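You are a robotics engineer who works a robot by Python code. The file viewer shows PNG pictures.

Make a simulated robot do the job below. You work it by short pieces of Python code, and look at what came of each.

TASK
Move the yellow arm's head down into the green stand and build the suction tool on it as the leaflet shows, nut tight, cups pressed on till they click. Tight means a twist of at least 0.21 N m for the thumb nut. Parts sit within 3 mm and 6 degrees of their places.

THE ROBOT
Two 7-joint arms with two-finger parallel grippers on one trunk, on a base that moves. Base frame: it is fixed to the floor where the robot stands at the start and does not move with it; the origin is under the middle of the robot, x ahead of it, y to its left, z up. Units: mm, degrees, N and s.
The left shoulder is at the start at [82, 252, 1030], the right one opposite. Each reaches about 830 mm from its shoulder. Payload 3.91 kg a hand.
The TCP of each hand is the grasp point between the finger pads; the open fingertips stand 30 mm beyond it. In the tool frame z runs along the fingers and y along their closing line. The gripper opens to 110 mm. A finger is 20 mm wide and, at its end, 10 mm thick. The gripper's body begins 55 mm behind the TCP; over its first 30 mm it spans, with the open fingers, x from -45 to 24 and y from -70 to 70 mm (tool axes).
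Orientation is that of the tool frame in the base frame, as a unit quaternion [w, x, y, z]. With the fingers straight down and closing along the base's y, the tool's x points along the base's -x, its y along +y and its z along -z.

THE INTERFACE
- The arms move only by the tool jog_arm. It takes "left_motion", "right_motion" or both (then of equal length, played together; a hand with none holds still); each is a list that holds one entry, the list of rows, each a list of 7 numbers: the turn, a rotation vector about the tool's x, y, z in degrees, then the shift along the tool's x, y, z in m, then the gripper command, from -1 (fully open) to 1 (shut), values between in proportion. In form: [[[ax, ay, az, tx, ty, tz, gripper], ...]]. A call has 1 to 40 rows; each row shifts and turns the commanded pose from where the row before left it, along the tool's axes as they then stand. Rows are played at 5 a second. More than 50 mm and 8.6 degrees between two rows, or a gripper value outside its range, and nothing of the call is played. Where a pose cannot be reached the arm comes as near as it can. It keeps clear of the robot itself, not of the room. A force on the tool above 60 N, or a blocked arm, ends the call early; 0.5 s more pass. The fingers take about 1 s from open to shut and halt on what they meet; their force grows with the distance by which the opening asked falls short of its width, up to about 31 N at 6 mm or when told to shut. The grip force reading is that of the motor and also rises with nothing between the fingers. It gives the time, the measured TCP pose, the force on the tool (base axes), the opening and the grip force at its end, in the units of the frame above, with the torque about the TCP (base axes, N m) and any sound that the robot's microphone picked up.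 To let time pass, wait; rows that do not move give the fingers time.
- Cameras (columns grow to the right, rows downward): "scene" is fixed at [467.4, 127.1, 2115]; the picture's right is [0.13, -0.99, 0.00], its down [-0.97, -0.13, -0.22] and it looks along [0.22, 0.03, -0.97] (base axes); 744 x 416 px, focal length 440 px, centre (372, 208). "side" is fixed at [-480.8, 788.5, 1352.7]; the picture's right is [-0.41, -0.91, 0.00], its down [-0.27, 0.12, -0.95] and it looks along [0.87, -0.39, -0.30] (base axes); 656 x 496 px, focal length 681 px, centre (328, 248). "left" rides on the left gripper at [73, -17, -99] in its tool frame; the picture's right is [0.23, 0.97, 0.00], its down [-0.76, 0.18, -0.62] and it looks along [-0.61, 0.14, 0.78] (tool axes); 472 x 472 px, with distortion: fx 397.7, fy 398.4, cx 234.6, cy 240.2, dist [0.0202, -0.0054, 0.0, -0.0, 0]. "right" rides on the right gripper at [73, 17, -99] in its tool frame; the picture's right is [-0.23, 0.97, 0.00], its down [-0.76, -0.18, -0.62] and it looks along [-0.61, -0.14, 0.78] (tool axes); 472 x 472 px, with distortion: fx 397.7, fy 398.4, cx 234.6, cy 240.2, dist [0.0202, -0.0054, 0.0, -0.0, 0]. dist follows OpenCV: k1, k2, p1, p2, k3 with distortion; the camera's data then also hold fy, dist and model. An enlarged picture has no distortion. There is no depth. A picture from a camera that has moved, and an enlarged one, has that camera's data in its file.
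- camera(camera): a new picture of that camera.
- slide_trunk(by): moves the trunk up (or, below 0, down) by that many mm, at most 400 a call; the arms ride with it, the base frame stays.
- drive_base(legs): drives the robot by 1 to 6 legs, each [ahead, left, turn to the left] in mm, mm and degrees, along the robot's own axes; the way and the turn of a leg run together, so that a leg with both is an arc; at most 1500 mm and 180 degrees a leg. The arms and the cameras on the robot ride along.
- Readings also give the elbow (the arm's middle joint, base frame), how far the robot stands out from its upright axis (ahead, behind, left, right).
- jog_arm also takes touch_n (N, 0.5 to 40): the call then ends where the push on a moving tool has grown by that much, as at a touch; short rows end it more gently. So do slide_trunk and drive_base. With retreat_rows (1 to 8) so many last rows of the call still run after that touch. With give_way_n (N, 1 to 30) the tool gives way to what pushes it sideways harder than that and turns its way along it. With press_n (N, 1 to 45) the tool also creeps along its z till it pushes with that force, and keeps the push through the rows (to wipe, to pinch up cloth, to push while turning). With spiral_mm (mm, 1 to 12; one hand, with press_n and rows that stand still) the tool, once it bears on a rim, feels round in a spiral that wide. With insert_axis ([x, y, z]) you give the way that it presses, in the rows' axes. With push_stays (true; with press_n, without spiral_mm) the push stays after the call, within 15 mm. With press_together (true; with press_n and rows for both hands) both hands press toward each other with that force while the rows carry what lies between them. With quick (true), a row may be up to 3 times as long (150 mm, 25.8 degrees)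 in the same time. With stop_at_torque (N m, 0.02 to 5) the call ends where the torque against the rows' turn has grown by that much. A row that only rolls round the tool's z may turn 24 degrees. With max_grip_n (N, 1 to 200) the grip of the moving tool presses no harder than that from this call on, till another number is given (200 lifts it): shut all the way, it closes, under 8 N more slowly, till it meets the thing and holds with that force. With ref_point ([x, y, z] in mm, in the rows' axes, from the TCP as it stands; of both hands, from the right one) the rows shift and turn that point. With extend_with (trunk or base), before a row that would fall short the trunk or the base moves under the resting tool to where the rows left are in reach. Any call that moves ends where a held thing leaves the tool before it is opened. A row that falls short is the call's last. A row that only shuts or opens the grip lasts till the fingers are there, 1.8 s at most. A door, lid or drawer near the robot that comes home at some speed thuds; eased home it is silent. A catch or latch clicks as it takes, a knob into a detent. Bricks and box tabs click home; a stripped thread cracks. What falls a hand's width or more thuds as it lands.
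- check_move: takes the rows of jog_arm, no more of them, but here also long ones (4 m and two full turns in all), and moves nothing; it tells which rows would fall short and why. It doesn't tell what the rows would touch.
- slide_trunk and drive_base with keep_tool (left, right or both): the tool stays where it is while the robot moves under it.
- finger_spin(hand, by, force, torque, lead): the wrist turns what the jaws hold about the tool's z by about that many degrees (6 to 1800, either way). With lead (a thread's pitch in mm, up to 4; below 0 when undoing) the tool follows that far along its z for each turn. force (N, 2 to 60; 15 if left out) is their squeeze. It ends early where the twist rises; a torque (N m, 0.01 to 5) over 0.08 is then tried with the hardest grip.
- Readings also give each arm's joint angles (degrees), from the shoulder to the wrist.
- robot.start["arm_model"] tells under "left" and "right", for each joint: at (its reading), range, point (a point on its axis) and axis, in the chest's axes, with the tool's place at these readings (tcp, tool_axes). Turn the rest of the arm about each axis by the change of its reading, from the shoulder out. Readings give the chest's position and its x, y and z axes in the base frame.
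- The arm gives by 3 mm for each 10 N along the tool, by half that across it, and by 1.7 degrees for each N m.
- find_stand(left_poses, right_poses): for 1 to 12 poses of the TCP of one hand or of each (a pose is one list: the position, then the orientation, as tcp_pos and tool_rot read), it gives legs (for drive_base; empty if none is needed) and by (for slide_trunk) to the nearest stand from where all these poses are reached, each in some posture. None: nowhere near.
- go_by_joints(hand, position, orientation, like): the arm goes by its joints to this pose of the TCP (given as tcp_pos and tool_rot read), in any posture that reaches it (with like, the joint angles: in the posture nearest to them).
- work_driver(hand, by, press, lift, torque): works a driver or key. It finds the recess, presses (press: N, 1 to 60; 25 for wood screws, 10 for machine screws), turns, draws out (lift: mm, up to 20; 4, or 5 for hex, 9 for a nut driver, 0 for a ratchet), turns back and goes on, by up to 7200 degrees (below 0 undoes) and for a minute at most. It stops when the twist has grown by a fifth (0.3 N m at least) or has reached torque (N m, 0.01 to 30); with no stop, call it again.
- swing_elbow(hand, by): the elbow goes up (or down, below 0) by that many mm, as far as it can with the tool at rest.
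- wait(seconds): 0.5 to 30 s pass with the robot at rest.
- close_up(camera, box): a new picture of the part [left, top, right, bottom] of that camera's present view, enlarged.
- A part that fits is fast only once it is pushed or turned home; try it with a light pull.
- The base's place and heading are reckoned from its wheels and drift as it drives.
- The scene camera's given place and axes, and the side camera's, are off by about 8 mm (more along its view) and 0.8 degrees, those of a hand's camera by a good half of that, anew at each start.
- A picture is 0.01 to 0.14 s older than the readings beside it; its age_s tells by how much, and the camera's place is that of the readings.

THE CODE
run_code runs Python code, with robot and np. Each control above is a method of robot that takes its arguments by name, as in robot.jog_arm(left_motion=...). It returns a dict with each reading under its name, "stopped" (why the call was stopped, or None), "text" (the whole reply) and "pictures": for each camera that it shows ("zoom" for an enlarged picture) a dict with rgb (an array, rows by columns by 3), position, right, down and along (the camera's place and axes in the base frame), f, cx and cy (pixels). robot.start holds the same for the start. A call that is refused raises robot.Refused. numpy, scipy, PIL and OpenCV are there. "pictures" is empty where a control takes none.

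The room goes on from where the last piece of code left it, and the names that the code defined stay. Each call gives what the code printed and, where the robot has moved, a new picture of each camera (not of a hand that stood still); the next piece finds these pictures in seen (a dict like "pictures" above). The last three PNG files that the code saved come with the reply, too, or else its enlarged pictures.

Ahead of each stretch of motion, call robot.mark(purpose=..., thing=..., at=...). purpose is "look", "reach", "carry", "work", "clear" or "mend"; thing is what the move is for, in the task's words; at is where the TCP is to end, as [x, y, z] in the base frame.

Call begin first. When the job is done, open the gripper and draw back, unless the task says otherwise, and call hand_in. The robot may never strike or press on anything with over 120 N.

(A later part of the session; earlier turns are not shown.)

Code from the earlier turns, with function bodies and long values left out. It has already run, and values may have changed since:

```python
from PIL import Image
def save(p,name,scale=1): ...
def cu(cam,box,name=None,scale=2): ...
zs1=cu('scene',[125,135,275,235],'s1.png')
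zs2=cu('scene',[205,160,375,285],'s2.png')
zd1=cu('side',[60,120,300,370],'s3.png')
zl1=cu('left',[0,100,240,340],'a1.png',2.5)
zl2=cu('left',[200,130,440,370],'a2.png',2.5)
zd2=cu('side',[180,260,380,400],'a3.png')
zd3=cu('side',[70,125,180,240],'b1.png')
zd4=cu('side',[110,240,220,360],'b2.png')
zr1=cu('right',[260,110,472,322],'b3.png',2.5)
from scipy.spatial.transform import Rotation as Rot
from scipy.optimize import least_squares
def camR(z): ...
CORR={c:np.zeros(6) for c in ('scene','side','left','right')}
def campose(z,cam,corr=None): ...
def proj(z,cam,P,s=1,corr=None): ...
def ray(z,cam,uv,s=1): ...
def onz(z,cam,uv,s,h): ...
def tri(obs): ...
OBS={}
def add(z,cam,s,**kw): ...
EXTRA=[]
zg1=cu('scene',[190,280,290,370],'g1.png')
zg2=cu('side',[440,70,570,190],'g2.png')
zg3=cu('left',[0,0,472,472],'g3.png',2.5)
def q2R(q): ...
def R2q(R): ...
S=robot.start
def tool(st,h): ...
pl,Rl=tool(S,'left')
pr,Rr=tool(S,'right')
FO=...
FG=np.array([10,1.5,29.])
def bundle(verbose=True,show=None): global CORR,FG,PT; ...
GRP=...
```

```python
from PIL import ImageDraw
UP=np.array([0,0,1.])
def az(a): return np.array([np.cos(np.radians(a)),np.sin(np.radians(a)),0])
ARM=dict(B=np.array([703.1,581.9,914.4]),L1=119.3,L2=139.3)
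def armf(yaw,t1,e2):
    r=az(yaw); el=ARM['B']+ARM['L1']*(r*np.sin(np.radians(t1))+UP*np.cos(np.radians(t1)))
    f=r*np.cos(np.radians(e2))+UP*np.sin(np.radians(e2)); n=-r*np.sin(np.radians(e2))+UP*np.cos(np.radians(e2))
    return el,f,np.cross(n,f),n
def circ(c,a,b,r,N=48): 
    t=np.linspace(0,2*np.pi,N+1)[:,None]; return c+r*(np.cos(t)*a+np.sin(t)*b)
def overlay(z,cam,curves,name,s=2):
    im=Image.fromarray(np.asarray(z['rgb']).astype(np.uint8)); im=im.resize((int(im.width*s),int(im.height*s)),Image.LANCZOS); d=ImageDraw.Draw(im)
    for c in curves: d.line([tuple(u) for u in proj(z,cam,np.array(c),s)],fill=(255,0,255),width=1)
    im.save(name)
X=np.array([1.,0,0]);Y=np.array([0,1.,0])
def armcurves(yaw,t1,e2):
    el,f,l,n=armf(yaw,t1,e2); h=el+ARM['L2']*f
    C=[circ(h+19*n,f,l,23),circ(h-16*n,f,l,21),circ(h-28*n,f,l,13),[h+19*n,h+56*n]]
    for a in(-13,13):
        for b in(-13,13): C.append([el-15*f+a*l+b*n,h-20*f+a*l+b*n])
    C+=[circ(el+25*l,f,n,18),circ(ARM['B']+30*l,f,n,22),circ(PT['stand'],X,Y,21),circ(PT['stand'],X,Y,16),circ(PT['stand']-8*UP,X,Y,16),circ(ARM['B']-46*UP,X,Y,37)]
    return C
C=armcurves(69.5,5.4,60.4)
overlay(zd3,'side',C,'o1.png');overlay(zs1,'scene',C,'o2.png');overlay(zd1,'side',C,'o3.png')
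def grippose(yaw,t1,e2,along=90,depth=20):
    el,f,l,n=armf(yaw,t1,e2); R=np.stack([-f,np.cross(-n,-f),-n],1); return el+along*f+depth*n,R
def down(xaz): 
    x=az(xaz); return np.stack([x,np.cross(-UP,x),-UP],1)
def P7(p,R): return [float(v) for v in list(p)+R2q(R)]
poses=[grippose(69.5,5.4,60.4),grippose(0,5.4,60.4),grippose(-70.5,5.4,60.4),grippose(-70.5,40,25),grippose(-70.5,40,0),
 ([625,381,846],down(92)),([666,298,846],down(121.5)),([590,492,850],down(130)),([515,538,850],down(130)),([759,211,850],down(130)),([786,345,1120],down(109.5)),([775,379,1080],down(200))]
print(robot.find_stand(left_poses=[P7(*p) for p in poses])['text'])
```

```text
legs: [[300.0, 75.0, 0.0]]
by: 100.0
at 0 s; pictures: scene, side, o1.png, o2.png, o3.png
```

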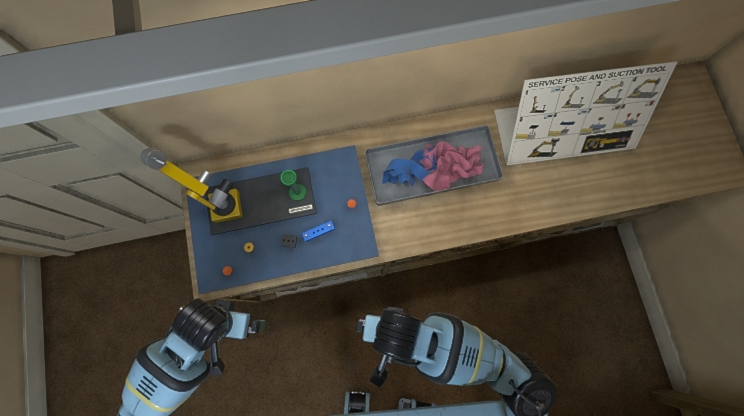

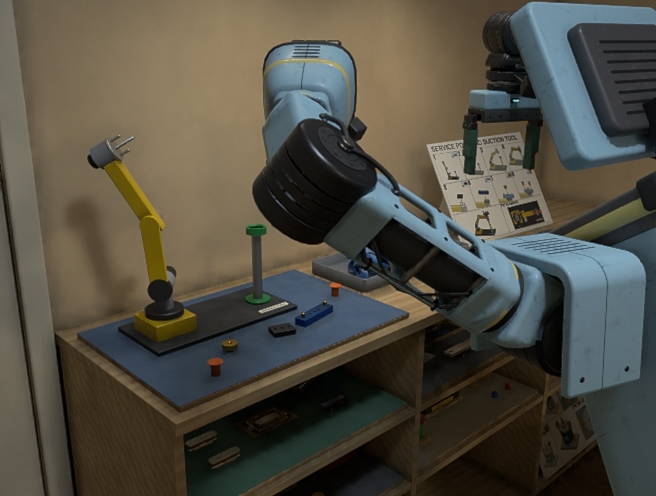

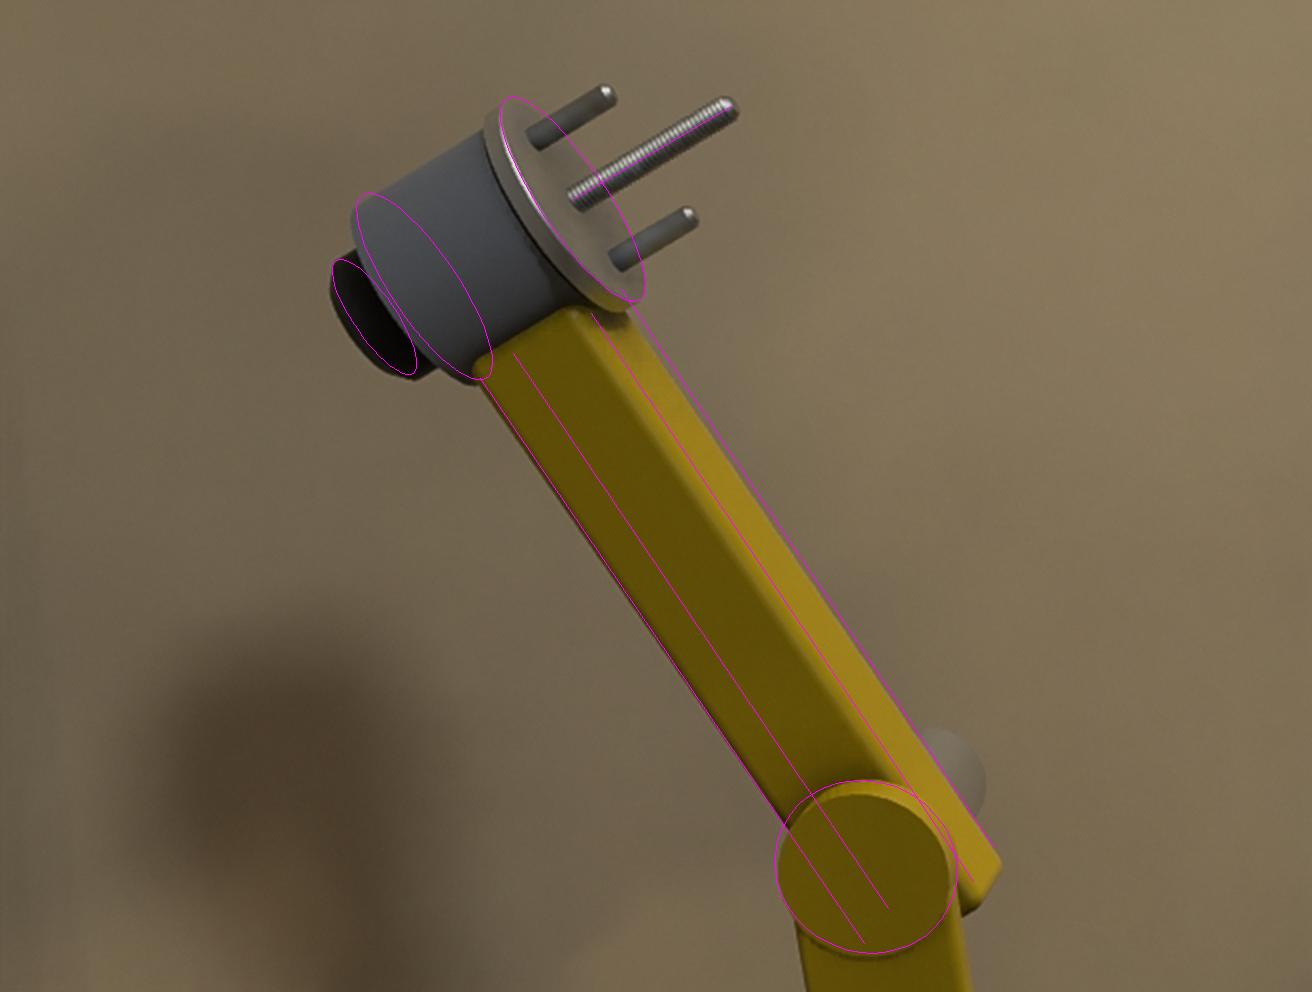

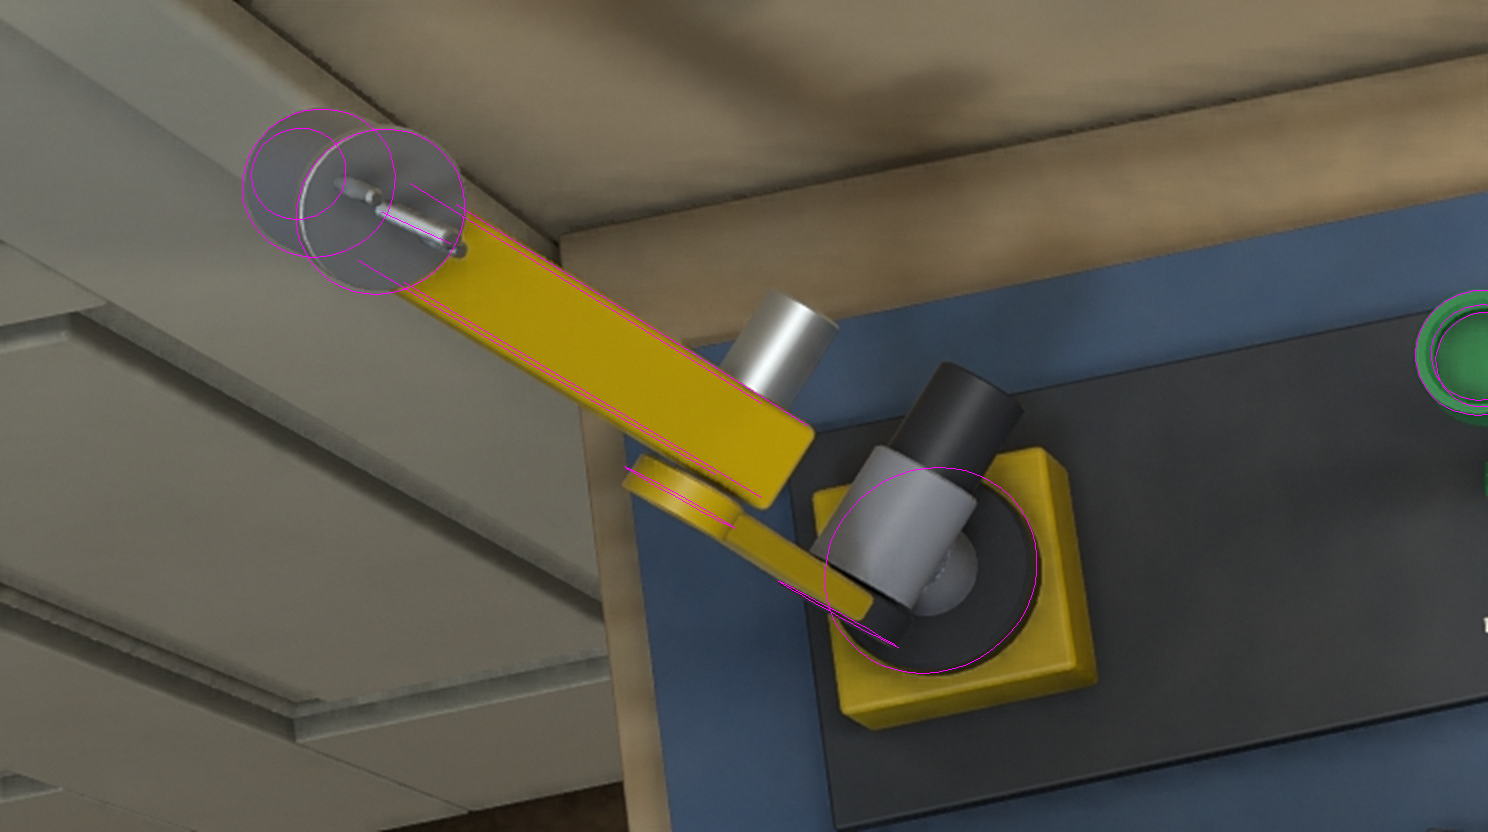

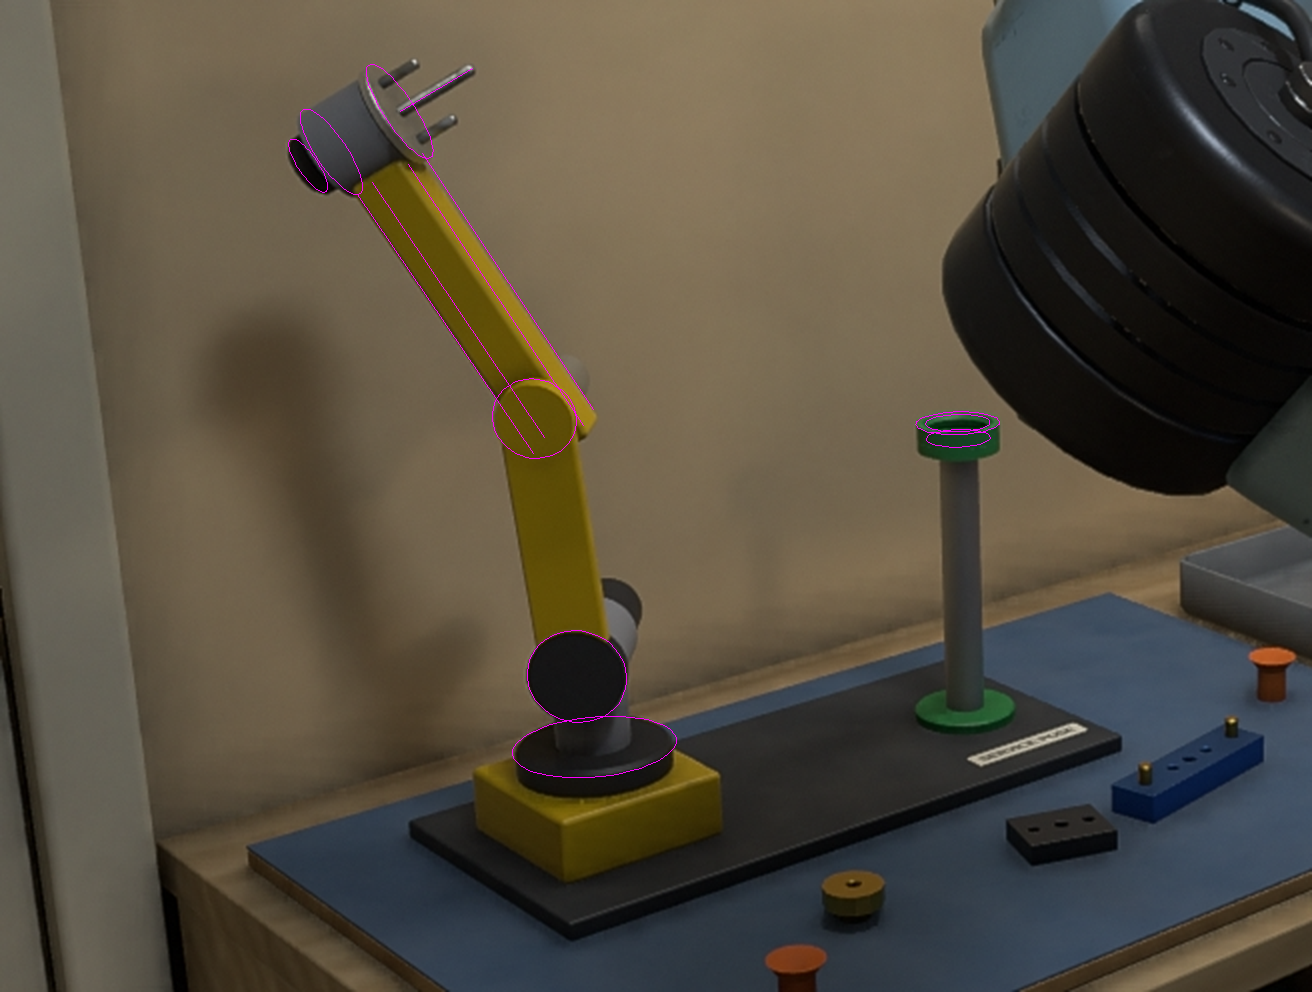

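```python
zb=cu('scene',[280,290,520,416],'c1.png')
overlay(zb,'scene',[circ(np.array([0,0,200.]),X,Y,r) for r in(150,200,250,300)],'c1.png')
AM=S['arm_model']['left']; Q0=np.array(AM['at']); RNG=np.array(AM['range']); PNT=np.array(AM['point']); AX=np.array(AM['axis']); AX/=np.linalg.norm(AX,axis=1)[:,None]
def fk(q,full=False):
    R=np.eye(3);t=np.zeros(3);pts=[];axs=[]
    for i in range(7):
        pts.append(R@PNT[i]+t);axs.append(R@AX[i])
        Ri=Rot.from_rotvec(AX[i]*np.radians(q[i]-Q0[i])).as_matrix(); t=t+R@(PNT[i]-Ri@PNT[i]); R=R@Ri
    p=R@np.array(AM['tcp'])+t; Rt=R@np.array(AM['tool_axes']).T
    return (p,Rt,np.array(pts),np.array(axs)) if full else (p,Rt)
def ik(p,R,q,cp,cR,it=40):
    pc=cR.T@(np.array(p,float)-cp); Rc=cR.T@R; q=np.array(q,float); mid=RNG.mean(1); half=(RNG[:,1]-RNG[:,0])/2
    for k in range(it):
        a,b,pts,axs=fk(q,True); e=np.r_[(pc-a)/300,Rot.from_matrix(Rc@b.T).as_rotvec()]
        J=np.r_[np.cross(axs,a-pts).T/300,axs.T]; Jp=J.T@np.linalg.inv(J@J.T+1e-4*np.eye(6))
        g=-((q-mid)/half)**5*0.15*(k<it-5)
        dq=Jp@e+(np.eye(7)-Jp@J)@g; dq*=min(1,0.3/max(1e-9,abs(dq).max())); q=np.clip(q+np.degrees(dq),RNG[:,0],RNG[:,1])
    a,b,pts,axs=fk(q,True)
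    return q,np.linalg.norm(pc-a),cp+cR@pts[3],cp+cR@pts[5]
cp0=np.array(S['chest position']);cR0=np.array(S['chest axes']).T
print(cp0+cR0@fk(Q0)[0], [ (cp0+cR0@p).round() for p in PNT])
def evalstand(x,y,h,dz,poses):
    Rz=Rot.from_euler('z',h,degrees=True).as_matrix(); cp=Rz@cp0+[x,y,dz]; cR=Rz@cR0; q=Q0
    print('stand',x,y,h,dz,'n',x*.943+y*.334)
    for p,R in poses:
        q,e,el,w=ik(p,R,q,cp,cR,80); print(np.round(p),q.round(),round(e,1),'marg',np.minimum(q-RNG[:,0],RNG[:,1]-q).min().round(),el.round())
evalstand(300,75,0,100,poses); evalstand(270,170,10,180,poses); evalstand(250,230,0,180,poses)
```

```text
[ 397.52  411.8  1120.46] [array([  83.,  182., 1030.]), array([  83.,  252., 1030.]), array([  89.,  337., 1081.]), array([ 128.,  527., 1213.]), array([ 219.,  506., 1256.]), array([ 397.,  412., 1311.]), array([ 397.,  412., 1256.])]
stand 300 75 0 100 n 307.95
[ 717.  618. 1121.] [ 37. 124.  -4. 131.  59. -91. 115.] 0.0 marg 13.0 [ 403.  604. 1315.]
[ 741.  582. 1121.] [ 61. 138. -43. 129.  71.  -2.  51.] 0.0 marg 9.0 [ 297.  566. 1346.]
[ 716.  546. 1121.] [ 53. 117. -31.  96.  -3.  74.  85.] 0.0 marg 30.0 [ 364.  632. 1265.]
[ 753.  441. 1062.] [ 26. 124.   3. 113. -38.  58. 121.] 0.0 marg 23.0 [ 440.  601. 1312.]
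[ 759.  425. 1026.] [  8. 131.  22. 114. -59.  67. 145.] 0.0 marg 16.0 [ 508.  571. 1321.]
[625 381 846] [ -27.  110.   35.  142. -107.   66.  163.] 0.0 marg 2.0 [ 510.  633. 1171.]
[666 298 846] [ -63.  123.   77.  135. -106.   80.  172.] 0.1 marg 0.0 [ 587.  590. 1098.]
[590 492 850] [ -14.   69.   36.  139. -110.   92.  165.] 0.0 marg 5.0 [ 321.  643. 1041.]
[515 538 850] [ -31.   50.   56.  142. -111.   94.  146.] 0.0 marg 2.0 [ 212.  597. 1031.]
[759 211 850] [-49. 147.  66. 113. -93.  69. 172.] 0.0 marg 0.0 [ 676.  487. 1151.]
[ 786  345 1120] [  4. 140.  41. 104. -50.  79. 150.] 0.0 marg 7.0 [ 539.  526. 1348.]
[ 775  379 1080] [ 18. 147.  -7. 114.   2.  44. 172.] 40.9 marg 0.0 [ 490.  511. 1387.]
stand 270 170 10 180 n 311.39
[ 717.  618. 1121.] [ -17.  138.   44.  125.   60. -102.  134.] 0.0 marg 9.0 [ 485.  674. 1358.]
[ 741.  582. 1121.] [  1. 106.  29. 134.  36. -42.  76.] 0.0 marg 10.0 [ 332.  758. 1282.]
[ 716.  546. 1121.] [ -1. 119.  17. 104.   1.  51.  81.] 0.0 marg 28.0 [ 377.  735. 1333.]
[ 753.  441. 1062.] [-18. 138.  43. 108. -49.  45. 138.] 0.0 marg 9.0 [ 489.  673. 1355.]
[ 759.  425. 1026.] [-33. 147.  60. 102. -73.  70. 161.] 3.3 marg 0.0 [ 552.  637. 1311.]
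[625 381 846] [ -61.  144.   62.  122. -112.   67.  172.] 0.0 marg 0.0 [ 557.  651. 1168.]
[666 298 846] [ -66.  147.   81.  111. -112.   82.  172.] 115.6 marg 0.0 [ 567.  637. 1153.]
[590 492 850] [ -66.  120.   72.  128. -116.   72.  172.] 35.2 marg 0.0 [ 443.  735. 1167.]
[515 538 850] [ -65.  104.   59.  138. -123.   66.  172.] 0.0 marg 0.0 [ 354.  762. 1178.]
[759 211 850] [ -66.  147.   84.   93. -106.   82.  172.] 239.6 marg 0.0 [ 567.  637. 1154.]
[ 786  345 1120] [-33. 147.  75.  92. -69.  84. 165.] 75.7 marg 0.0 [ 551.  635. 1319.]
[ 775  379 1080] [  1. 147.   7. 110.  17.  29. 172.] 128.3 marg 0.0 [ 453.  639. 1429.]
stand 250 230 0 180 n 312.57
[ 717.  618. 1121.] [ -10.  138.   36.  130.   68. -104.  144.] 0.0 marg 9.0 [ 531.  691. 1380.]
[ 741.  582. 1121.] [ 23.  99.   9. 143.  34. -55.  79.] 0.0 marg 1.0 [ 373.  810. 1258.]
[ 716.  546. 1121.] [ 22. 118.  -6. 115.   4.  42.  80.] 0.0 marg 29.0 [ 395.  778. 1351.]
[ 753.  441. 1062.] [ -6. 140.  28. 115. -44.  35. 142.] 0.0 marg 7.0 [ 523.  686. 1394.]
[ 759.  425. 1026.] [-26. 145.  51. 107. -71.  65. 169.] 0.0 marg 2.0 [ 590.  653. 1337.]
[625 381 846] [ -66.  141.   71.  124. -115.   74.  172.] 27.9 marg 0.0 [ 602.  671. 1151.]
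[666 298 846] [ -66.  147.   83.  111. -112.   84.  172.] 117.5 marg 0.0 [ 623.  638. 1154.]
[590 492 850] [ -66.  118.   72.  134. -120.   75.  172.] 57.3 marg 0.0 [ 510.  763. 1169.]
[515 538 850] [ -66.  103.   60.  144. -130.   70.  172.] 33.5 marg 0.0 [ 429.  800. 1177.]
[759 211 850] [ -66.  147.   84.   90. -105.   81.  172.] 220.1 marg 0.0 [ 623.  638. 1154.]
[ 786  345 1120] [-29. 147.  70.  94. -66.  81. 171.] 47.0 marg 0.0 [ 600.  639. 1335.]
[ 775  379 1080] [  3. 147.   3. 113.  23.  28. 172.] 107.0 marg 0.0 [ 505.  662. 1432.]
at 0 s; pictures: c1.png
```

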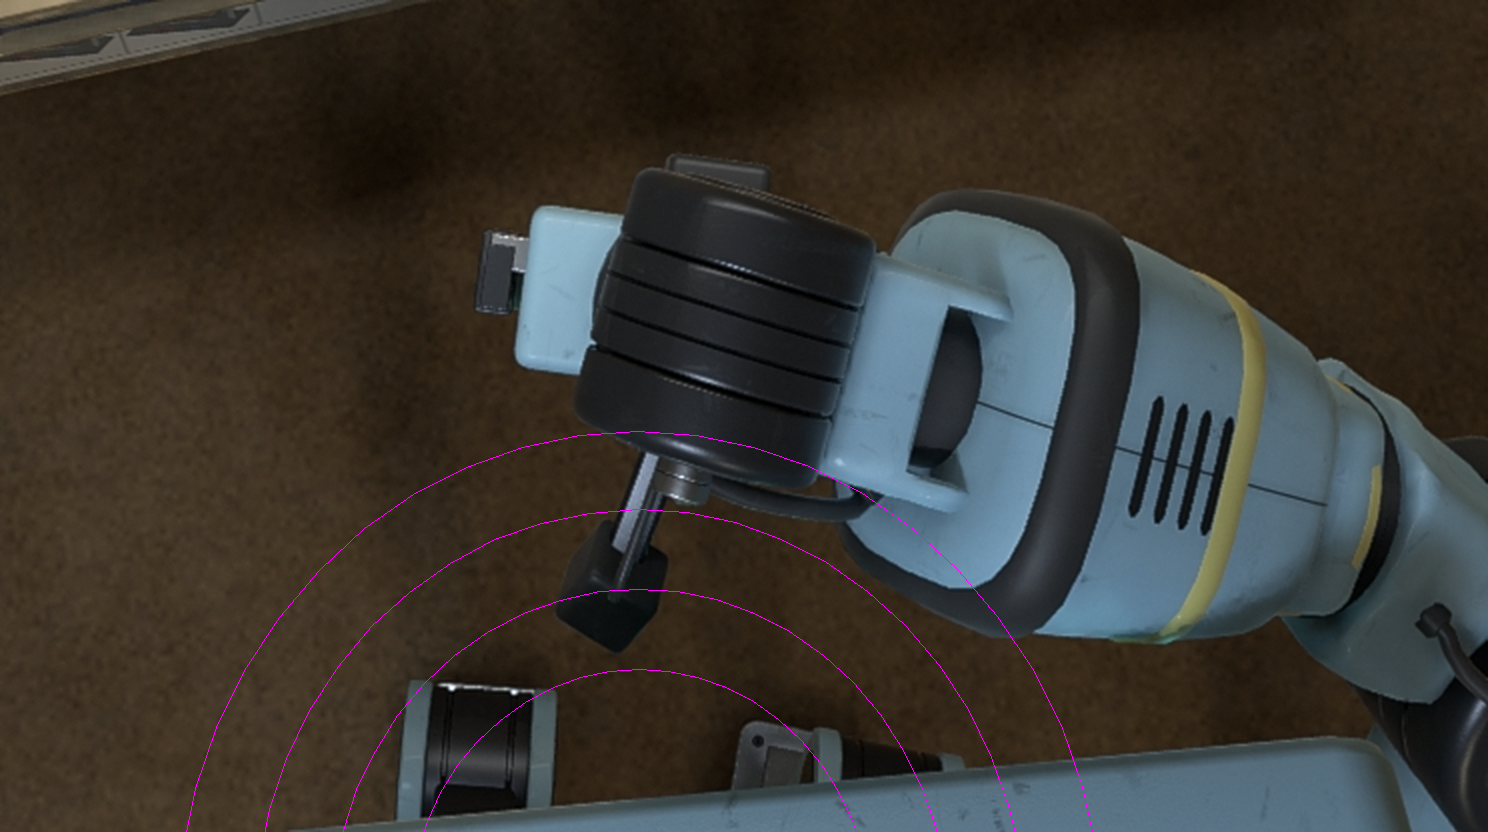

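```python
from scipy.spatial.transform import Slerp
def rows_from(p,R,wps):
    rows=[]
    for w in wps:
        p2,R2,g=np.array(w[0],float),w[1],w[2]
        rows.append([float(v) for v in list(np.degrees(Rot.from_matrix(R.T@R2).as_rotvec()))+list(R.T@(p2-p)/1000)+[g]]); p,R=p2,R2
    return rows
def emul(x,y,h,dz,poses):
    Rz=Rot.from_euler('z',h,degrees=True).as_matrix()
    w=[(Rz.T@(np.array(p,float)-[x,y,dz]),Rz.T@R,-1) for p,R in poses]
    return robot.check_move(left_motion=[rows_from(pl,Rl,w)])
path=[grippose(69.5,5.4,60.4,90,100)]+[grippose(a,5.4,60.4) for a in np.linspace(69.5,-70.5,8)]+[grippose(-70.5,22,43),grippose(-70.5,40,25),grippose(-70.5,40,0),([759,425,1110],down(109.5)),
([625,381,1000],down(92)),([625,381,846],down(92)),([775,379,1110],down(109.5)),([666,298,846],down(121.5)),([775,379,1110],down(109.5)),([590,492,850],down(150)),([775,379,1110],down(150)),([515,538,850],down(150)),([764,412,1120],down(150)),([759,211,850],down(150)),([786,345,1120],down(150))]
r=emul(300,75,0,100,path); print(r.keys()); print(r['text'])
```

```text
dict_keys(['stopped', 'text', 'left hand would fall short', 'pictures'])
left hand would fall short: row 15, 17, 18, 19, 20, 21, 22, 23, 24 (row 15: joint 4 at its end (1 is at the shoulder); short by 153.0 mm and 0.0 degrees; another posture of the arm reaches the last pose; with extend_with the robot looks for a place from which the rows are in reach)
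at 0 s; pictures: scene, side
```

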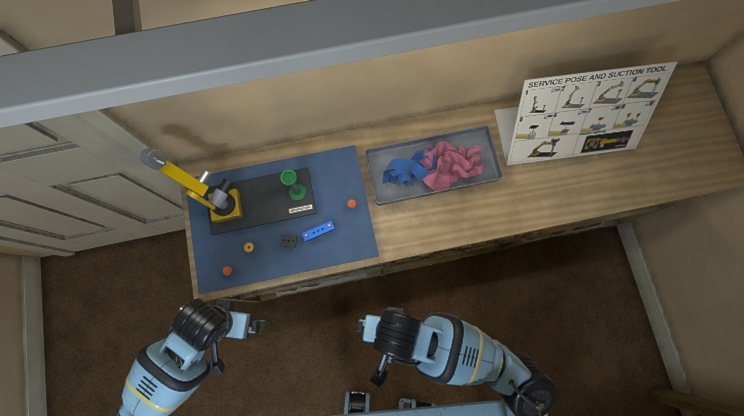

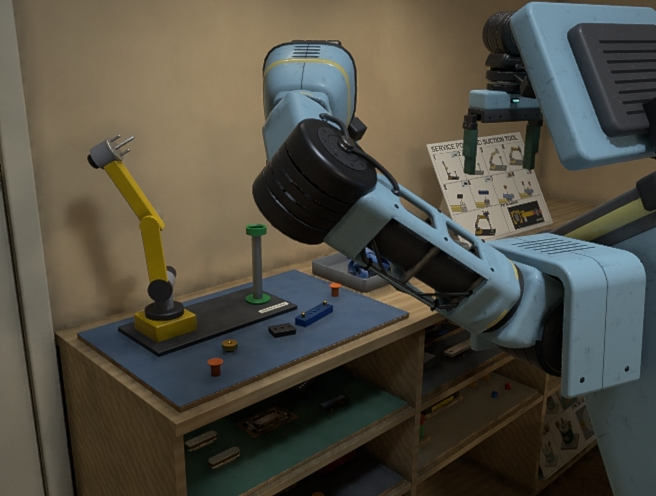

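```python
for st in [(200,50,0,100),(200,100,0,100),(170,80,0,50),(200,80,0,0),(170,130,0,0),(200,30,0,50),(200,100,-10,50)]:
    print(st, emul(*st,path)['text'][:230])
def ikopt(p,R,q,cp,cR,w=0.3):
    pc=cR.T@(np.array(p,float)-cp); Rc=cR.T@R; mid=RNG.mean(1); half=(RNG[:,1]-RNG[:,0])/2; q0=np.clip(q,RNG[:,0]+.01,RNG[:,1]-.01)
    def f(q):
        a,b=fk(q); return np.r_[(pc-a),300*Rot.from_matrix(Rc@b.T).as_rotvec(),((q-mid)/half)**4*1.0,(q-q0)/50*w]
    s=least_squares(f,q0,bounds=(RNG[:,0],RNG[:,1]),max_nfev=40); a,b,pts,axs=fk(s.x,True)
    return s.x,np.linalg.norm(s.fun[:6]),cp+cR@pts[3]
def evalpath(x,y,h,dz,poses):
    Rz=Rot.from_euler('z',h,degrees=True).as_matrix(); cp=Rz@cp0+[x,y,dz]; cR=Rz@cR0; q=Q0; a,b=fk(q); p0,R0=cp+cR@a,cR@b
    print('stand',x,y,h,dz)
    for p,R in poses:
        sl=Slerp([0,1],Rot.from_matrix([R0,R]))
        for t in (.25,.5,.75,1): q,e,el,_=ik(p0+(np.array(p)-p0)*t,sl(t).as_matrix(),q,cp,cR,10)
        p0,R0=np.array(p,float),R
        print(np.round(p),q.round(),round(e,1),'marg',np.minimum(q-RNG[:,0],RNG[:,1]-q).min().round(),el.round())
evalpath(190,60,0,50,path)
```

```text
(200, 50, 0, 100) every row is in reach
(200, 100, 0, 100) every row is in reach
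(170, 80, 0, 50) left hand would fall short: row 23, 24 (row 23: joint 2 at its end (1 is at the shoulder); short by 96.0 mm and 0.0 degrees; another posture of the arm reaches the last pose; with extend_with the robot looks for a place from which
(200, 80, 0, 0) left hand would fall short: row 23, 24 (row 23: joint 2 at its end (1 is at the shoulder); short by 50.0 mm and 0.0 degrees; another posture of the arm reaches the last pose; with extend_with the robot looks for a place from which
(170, 130, 0, 0) left hand would fall short: row 16, 17, 18, 20, 22, 23, 24 (row 16: joint 2 at its end (1 is at the shoulder); short by 34.0 mm and 2.0 degrees; another posture of the arm reaches the last pose; with extend_with the robot looks fo
(200, 30, 0, 50) every row is in reach
(200, 100, -10, 50) every row is in reach
stand 190 60 0 50
[ 692.  553. 1161.] [ 20. 137.  21. 111.  74. -91. 108.] 0.0 marg 10.0 [ 363.  532. 1314.]
[ 717.  618. 1121.] [ 14. 128.  20. 105.  63. -88. 103.] 0.0 marg 19.0 [ 374.  569. 1267.]
[ 728.  611. 1121.] [ 21. 117.  19. 111.  56. -76.  88.] 0.0 marg 30.0 [ 336.  604. 1230.]
[ 736.  601. 1121.] [ 31. 106.  16. 113.  56. -64.  67.] 0.0 marg 31.0 [ 307.  630. 1177.]
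[ 741.  588. 1121.] [ 42.  94.  13. 110.  68. -56.  37.] 0.0 marg 34.0 [ 298.  643. 1115.]
[ 741.  575. 1121.] [ 46.  88.  13. 103.  90. -55.   4.] 0.0 marg 41.0 [ 303.  645. 1082.]
[ 736.  562. 1121.] [ 37.  95.  15.  93. 125. -53. -31.] 0.0 marg 39.0 [ 300.  642. 1120.]
[ 727.  552. 1121.] [ 10. 100.  36.  81. 147. -67. -58.] 0.0 marg 17.0 [ 326.  636. 1140.]
[ 716.  546. 1121.] [-15. 106.  60.  67. 155. -87. -74.] 0.0 marg 9.0 [ 370.  625. 1144.]
[ 735.  491. 1101.] [-19. 111.  67.  76. 138. -84. -61.] 0.0 marg 26.0 [ 395.  613. 1157.]
[ 753.  441. 1062.] [-19. 119.  64.  83. 125. -83. -51.] 0.0 marg 28.0 [ 431.  589. 1180.]
[ 759.  425. 1026.] [-19. 131.  57.  84. 114. -89. -43.] 0.0 marg 16.0 [ 474.  545. 1210.]
[ 759  425 1110] [-13. 136.  59.  75. 118. -98. -46.] 0.0 marg 11.0 [ 473.  525. 1242.]
[ 625  381 1000] [ -6. 118.  51. 119. 112. -86. -39.] 0.0 marg 25.0 [ 402.  594. 1202.]
[625 381 846] [-21. 120.  40. 123.  94. -65. -34.] 0.0 marg 21.0 [ 438.  590. 1165.]
[ 775  379 1110] [-15. 142.  58.  72. 121. -96. -43.] 0.0 marg 5.0 [ 493.  496. 1251.]
[666 298 846] [-31. 135.  51. 115.  98. -64.   4.] 0.0 marg 12.0 [ 511.  531. 1166.]
[ 775  379 1110] [-17. 141.  63.  72. 118. -98. -42.] 0.0 marg 6.0 [ 497.  500. 1241.]
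[590 492 850] [-12.  96.  36. 121.  88. -79.   5.] 0.0 marg 23.0 [ 326.  641. 1097.]
[ 775  379 1110] [-14. 143.  57.  72. 122. -96.  -3.] 0.0 marg 4.0 [ 492.  494. 1254.]
[515 538 850] [  -7.   69.   44.  128.   78. -100.   -7.] 0.0 marg 15.0 [225. 630. 991.]
[ 764  412 1120] [-10. 140.  52.  73. 123. -96.  -7.] 0.0 marg 7.0 [ 475.  507. 1261.]
[759 211 850] [-45. 147.  67.  90. 100. -72.  28.] 36.8 marg 0.0 [ 564.  470. 1125.]
[ 786  345 1120] [ -21.  145.   70.   68.  116. -101.    1.] 0.0 marg 2.0 [ 517.  478. 1236.]
at 0 s; pictures: scene, side
```

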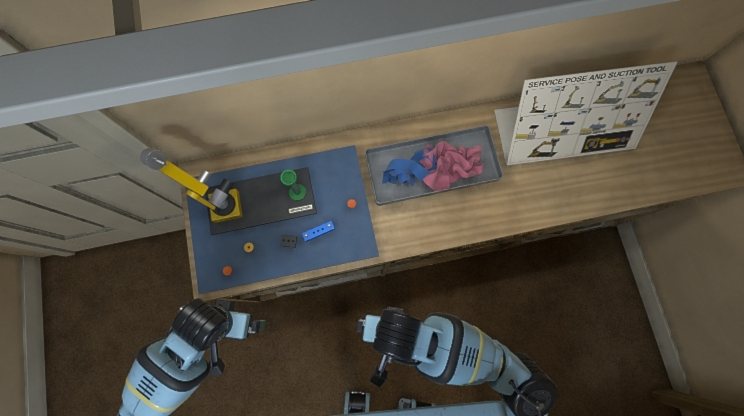

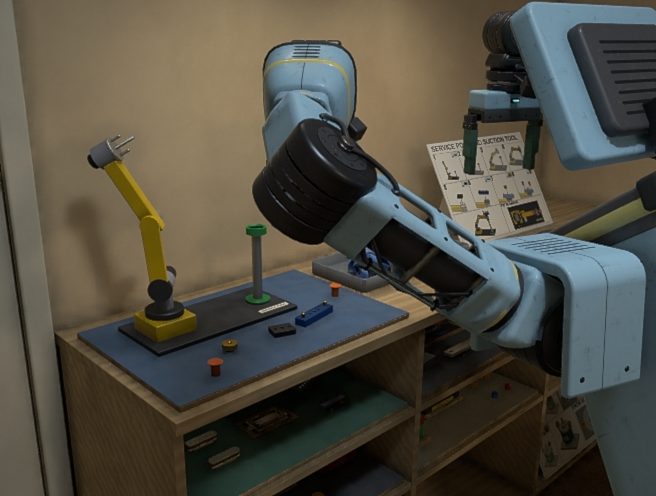

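```python
for st in [(220,0,0,0),(220,0,0,60),(240,0,0,0),(240,0,0,60),(220,20,0,0),(220,0,0,100)]:
    print(st, emul(*st,path)['text'][:230])
evalpath(230,0,0,0,path); evalpath(225,0,0,80,path)
```

```text
(220, 0, 0, 0) every row is in reach
(220, 0, 0, 60) every row is in reach
(240, 0, 0, 0) every row is in reach
(240, 0, 0, 60) every row is in reach
(220, 20, 0, 0) every row is in reach
(220, 0, 0, 100) every row is in reach
stand 230 0 0 0
[ 692.  553. 1161.] [ 34. 132.  12. 110.  73. -90.  95.] 0.0 marg 15.0 [ 342.  496. 1256.]
[ 717.  618. 1121.] [ 30. 124.   9. 103.  64. -84.  91.] 0.0 marg 23.0 [ 356.  525. 1218.]
[ 728.  611. 1121.] [ 42. 114.   5. 107.  60. -73.  74.] 0.0 marg 33.0 [ 323.  554. 1173.]
[ 736.  601. 1121.] [ 59. 106.  -4. 107.  67. -63.  50.] 0.0 marg 37.0 [ 303.  573. 1122.]
[ 741.  588. 1121.] [ 75. 102. -17. 103.  85. -54.  22.] 0.0 marg 41.0 [ 294.  579. 1096.]
[ 741.  575. 1121.] [ 85.  97. -23.  94. 107. -58.  -9.] 0.0 marg 50.0 [ 307.  583. 1070.]
[ 736.  562. 1121.] [ 91.  88. -21.  83. 118. -74. -32.] 0.0 marg 41.0 [ 346.  584. 1041.]
[ 727.  552. 1121.] [102.  76. -20.  70. 118. -97. -45.] 0.0 marg 18.0 [ 408.  572. 1021.]
[ 716.  546. 1121.] [ 119.   69.  -33.   54.  122. -115.  -59.] 0.0 marg 0.0 [ 451.  556. 1042.]
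[ 735.  491. 1101.] [ 126.   69.  -49.   68.  117. -110.  -54.] 0.0 marg 5.0 [ 453.  554. 1054.]
[ 753.  441. 1062.] [ 132.   66.  -64.   79.  109. -108.  -48.] 0.0 marg 7.0 [ 470.  545. 1065.]
[ 759.  425. 1026.] [ 141.   60.  -82.   85.   97. -113.  -44.] 0.0 marg 2.0 [ 495.  525. 1090.]
[ 759  425 1110] [ 159.   53.  -96.   73.  104. -115.  -48.] 6.9 marg 0.0 [ 498.  501. 1154.]
[ 625  381 1000] [ 143.   77.  -81.  120.  109. -111.  -41.] 0.0 marg 4.0 [ 412.  569. 1069.]
[625 381 846] [119.  82. -83. 128.  90. -92. -43.] 0.0 marg 16.0 [ 387.  578. 1027.]
[ 775  379 1110] [ 155.   48.  -90.   73.  104. -115.  -42.] 7.1 marg 0.0 [ 523.  480. 1154.]
[666 298 846] [127.  66. -92. 124.  91. -90.  -0.] 0.0 marg 20.0 [ 478.  543. 1037.]
[ 775  379 1110] [ 155.   48.  -91.   73.  104. -115.  -42.] 6.0 marg 0.0 [ 522.  480. 1155.]
[590 492 850] [123.  98. -87. 121.  91. -92.  -7.] 0.0 marg 23.0 [ 296.  586. 1031.]
[ 775  379 1110] [ 155.   48.  -90.   73.  104. -115.   -2.] 7.3 marg 0.0 [ 523.  480. 1153.]
[515 538 850] [120. 114. -85. 125.  92. -90. -19.] 0.0 marg 19.0 [ 208.  569. 1039.]
[ 764  412 1120] [ 157.   51.  -92.   71.  103. -115.   -6.] 12.8 marg 0.0 [ 509.  491. 1156.]
[759 211 850] [128.  43. -94. 103.  93. -88.  29.] 0.0 marg 27.0 [ 575.  459. 1047.]
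[ 786  345 1120] [ 156.   43.  -92.   70.  106. -115.    1.] 4.0 marg 0.0 [ 537.  458. 1167.]
stand 225 0 0 80
[ 692.  553. 1161.] [ 30. 127.   8. 117.  65. -89. 105.] 0.0 marg 20.0 [ 354.  513. 1312.]
[ 717.  618. 1121.] [ 25. 120.   5. 109.  56. -82. 101.] 0.0 marg 27.0 [ 365.  537. 1274.]
[ 728.  611. 1121.] [ 42. 111.  -4. 113.  51. -70.  84.] 0.0 marg 31.0 [ 322.  563. 1230.]
[ 736.  601. 1121.] [ 61. 110. -22. 113.  57. -51.  64.] 0.0 marg 31.0 [ 288.  569. 1212.]
[ 741.  588. 1121.] [ 68. 112. -31. 108.  82. -32.  31.] 0.0 marg 35.0 [ 269.  567. 1214.]
[ 741.  575. 1121.] [ 86. 104. -42. 100. 114. -39. -15.] 0.0 marg 43.0 [ 275.  580. 1164.]
[ 736.  562. 1121.] [100.  97. -51.  89. 131. -57. -43.] 0.0 marg 33.0 [ 303.  585. 1133.]
[ 727.  552. 1121.] [103.  88. -49.  76. 137. -79. -60.] 0.0 marg 27.0 [ 346.  584. 1116.]
[ 716.  546. 1121.] [ 105.   77.  -41.   61.  133. -103.  -70.] 0.0 marg 12.0 [ 406.  571. 1100.]
[ 735.  491. 1101.] [ 109.   74.  -45.   76.  119. -100.  -60.] 0.0 marg 15.0 [ 420.  567. 1102.]
[ 753.  441. 1062.] [ 116.   70.  -57.   86.  106. -100.  -50.] 0.0 marg 15.0 [ 448.  555. 1107.]
[ 759.  425. 1026.] [ 127.   63.  -76.   90.   92. -107.  -43.] 0.0 marg 8.0 [ 485.  535. 1127.]
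[ 759  425 1110] [ 143.   59.  -84.   83.   97. -113.  -44.] 0.0 marg 2.0 [ 494.  522. 1176.]
[ 625  381 1000] [ 130.   80.  -81.  125.   99. -102.  -42.] 0.0 marg 13.0 [ 394.  575. 1124.]
[625 381 846] [108.  80. -87. 125.  81. -81. -43.] 0.0 marg 19.0 [ 391.  575. 1088.]
[ 775  379 1110] [ 140.   53.  -81.   83.   97. -113.  -39.] 0.0 marg 2.0 [ 520.  501. 1176.]
[666 298 846] [114.  64. -92. 121.  81. -83.  -1.] 0.0 marg 23.0 [ 477.  538. 1079.]
[ 775  379 1110] [ 142.   54.  -84.   83.   99. -112.  -39.] 0.0 marg 3.0 [ 518.  502. 1182.]
[590 492 850] [111.  96. -91. 119.  84. -77.  -6.] 0.0 marg 25.0 [ 305.  586. 1110.]
[ 775  379 1110] [ 139.   53.  -79.   83.   97. -114.    2.] 0.0 marg 1.0 [ 522.  501. 1173.]
[515 538 850] [107. 110. -91. 123.  86. -72. -17.] 0.0 marg 21.0 [ 224.  574. 1135.]
[ 764  412 1120] [ 139.   56.  -77.   82.   95. -115.   -2.] 4.8 marg 0.0 [ 508.  513. 1171.]
[759 211 850] [117.  42. -92. 100.  83. -84.  28.] 0.0 marg 31.0 [ 572.  454. 1074.]
[ 786  345 1120] [ 144.   49.  -86.   81.  101. -111.    5.] 0.0 marg 4.0 [ 535.  482. 1195.]
at 0 s; pictures: scene, side
```

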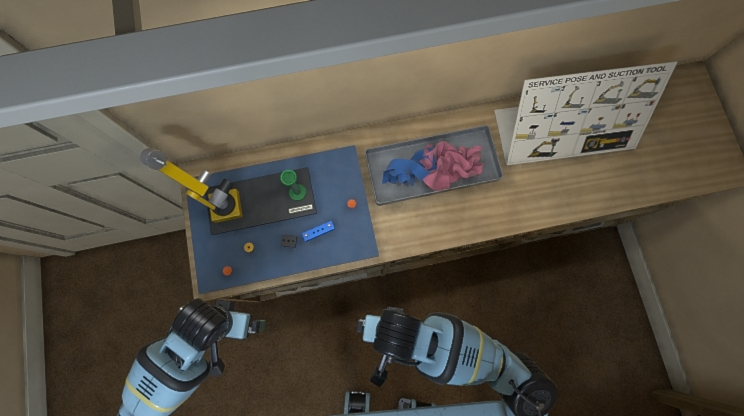

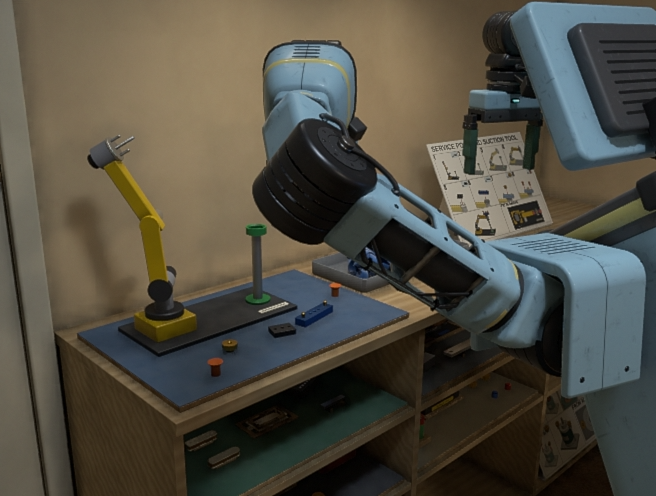

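```python
robot.mark(purpose='reach',thing="yellow arm",at=[397,411,1221])
st=robot.slide_trunk(by=100); print(st['text'])
zl3=cu('left',[20,90,220,290],'a1.png',2.5); zl4=cu('left',[190,100,390,300],'a2.png',2.5); zr2=cu('right',[240,80,452,292],'a3.png',2.5)
```

```text
clock: 1.8
left_tcp_pos: [396.9, 411.7, 1219.8]
left_tool_rot: [-0.002, -0.001, 1.0, -0.001]
left_contact_force: [-0.2, -0.2, 1.1]
left_ft_torque: [-0.02, 0.01, 0.02]
left_opening: 109.9
left_grip_force: 0.0
left_joint angles: [21.2, 126.5, 28.2, 98.4, 129.7, -101.1, 23.9]
left_elbow: [117.5, 509.8, 1330.8]
right_tcp_pos: [428.6, 65.8, 1263.0]
right_tool_rot: [-0.001, 0.0, 1.0, -0.001]
right_contact_force: [-0.2, -0.8, 0.5]
right_ft_torque: [-0.01, 0.02, 0.05]
right_opening: 109.9
right_grip_force: 0.1
right_joint angles: [150.4, -5.3, -73.8, 60.9, -65.2, 115.3, -103.5]
right_elbow: [338.2, -190.6, 1313.1]
trunk travel left (down, up): [-390.0, 124.0]
robot x, y, heading: [1.9, -1.4, 0.1]
stands out: [473.0, 294.0, 590.0, 312.0]
chest position: [48.2, 1.4, 1136.6]
chest axes: [[0.8856, -0.0001, -0.4644], [0.0, 1.0, -0.0001], [0.4644, 0.0001, 0.8856]]
at 2 s; pictures: scene, right, left, side, a1.png, a2.png, a3.png
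```

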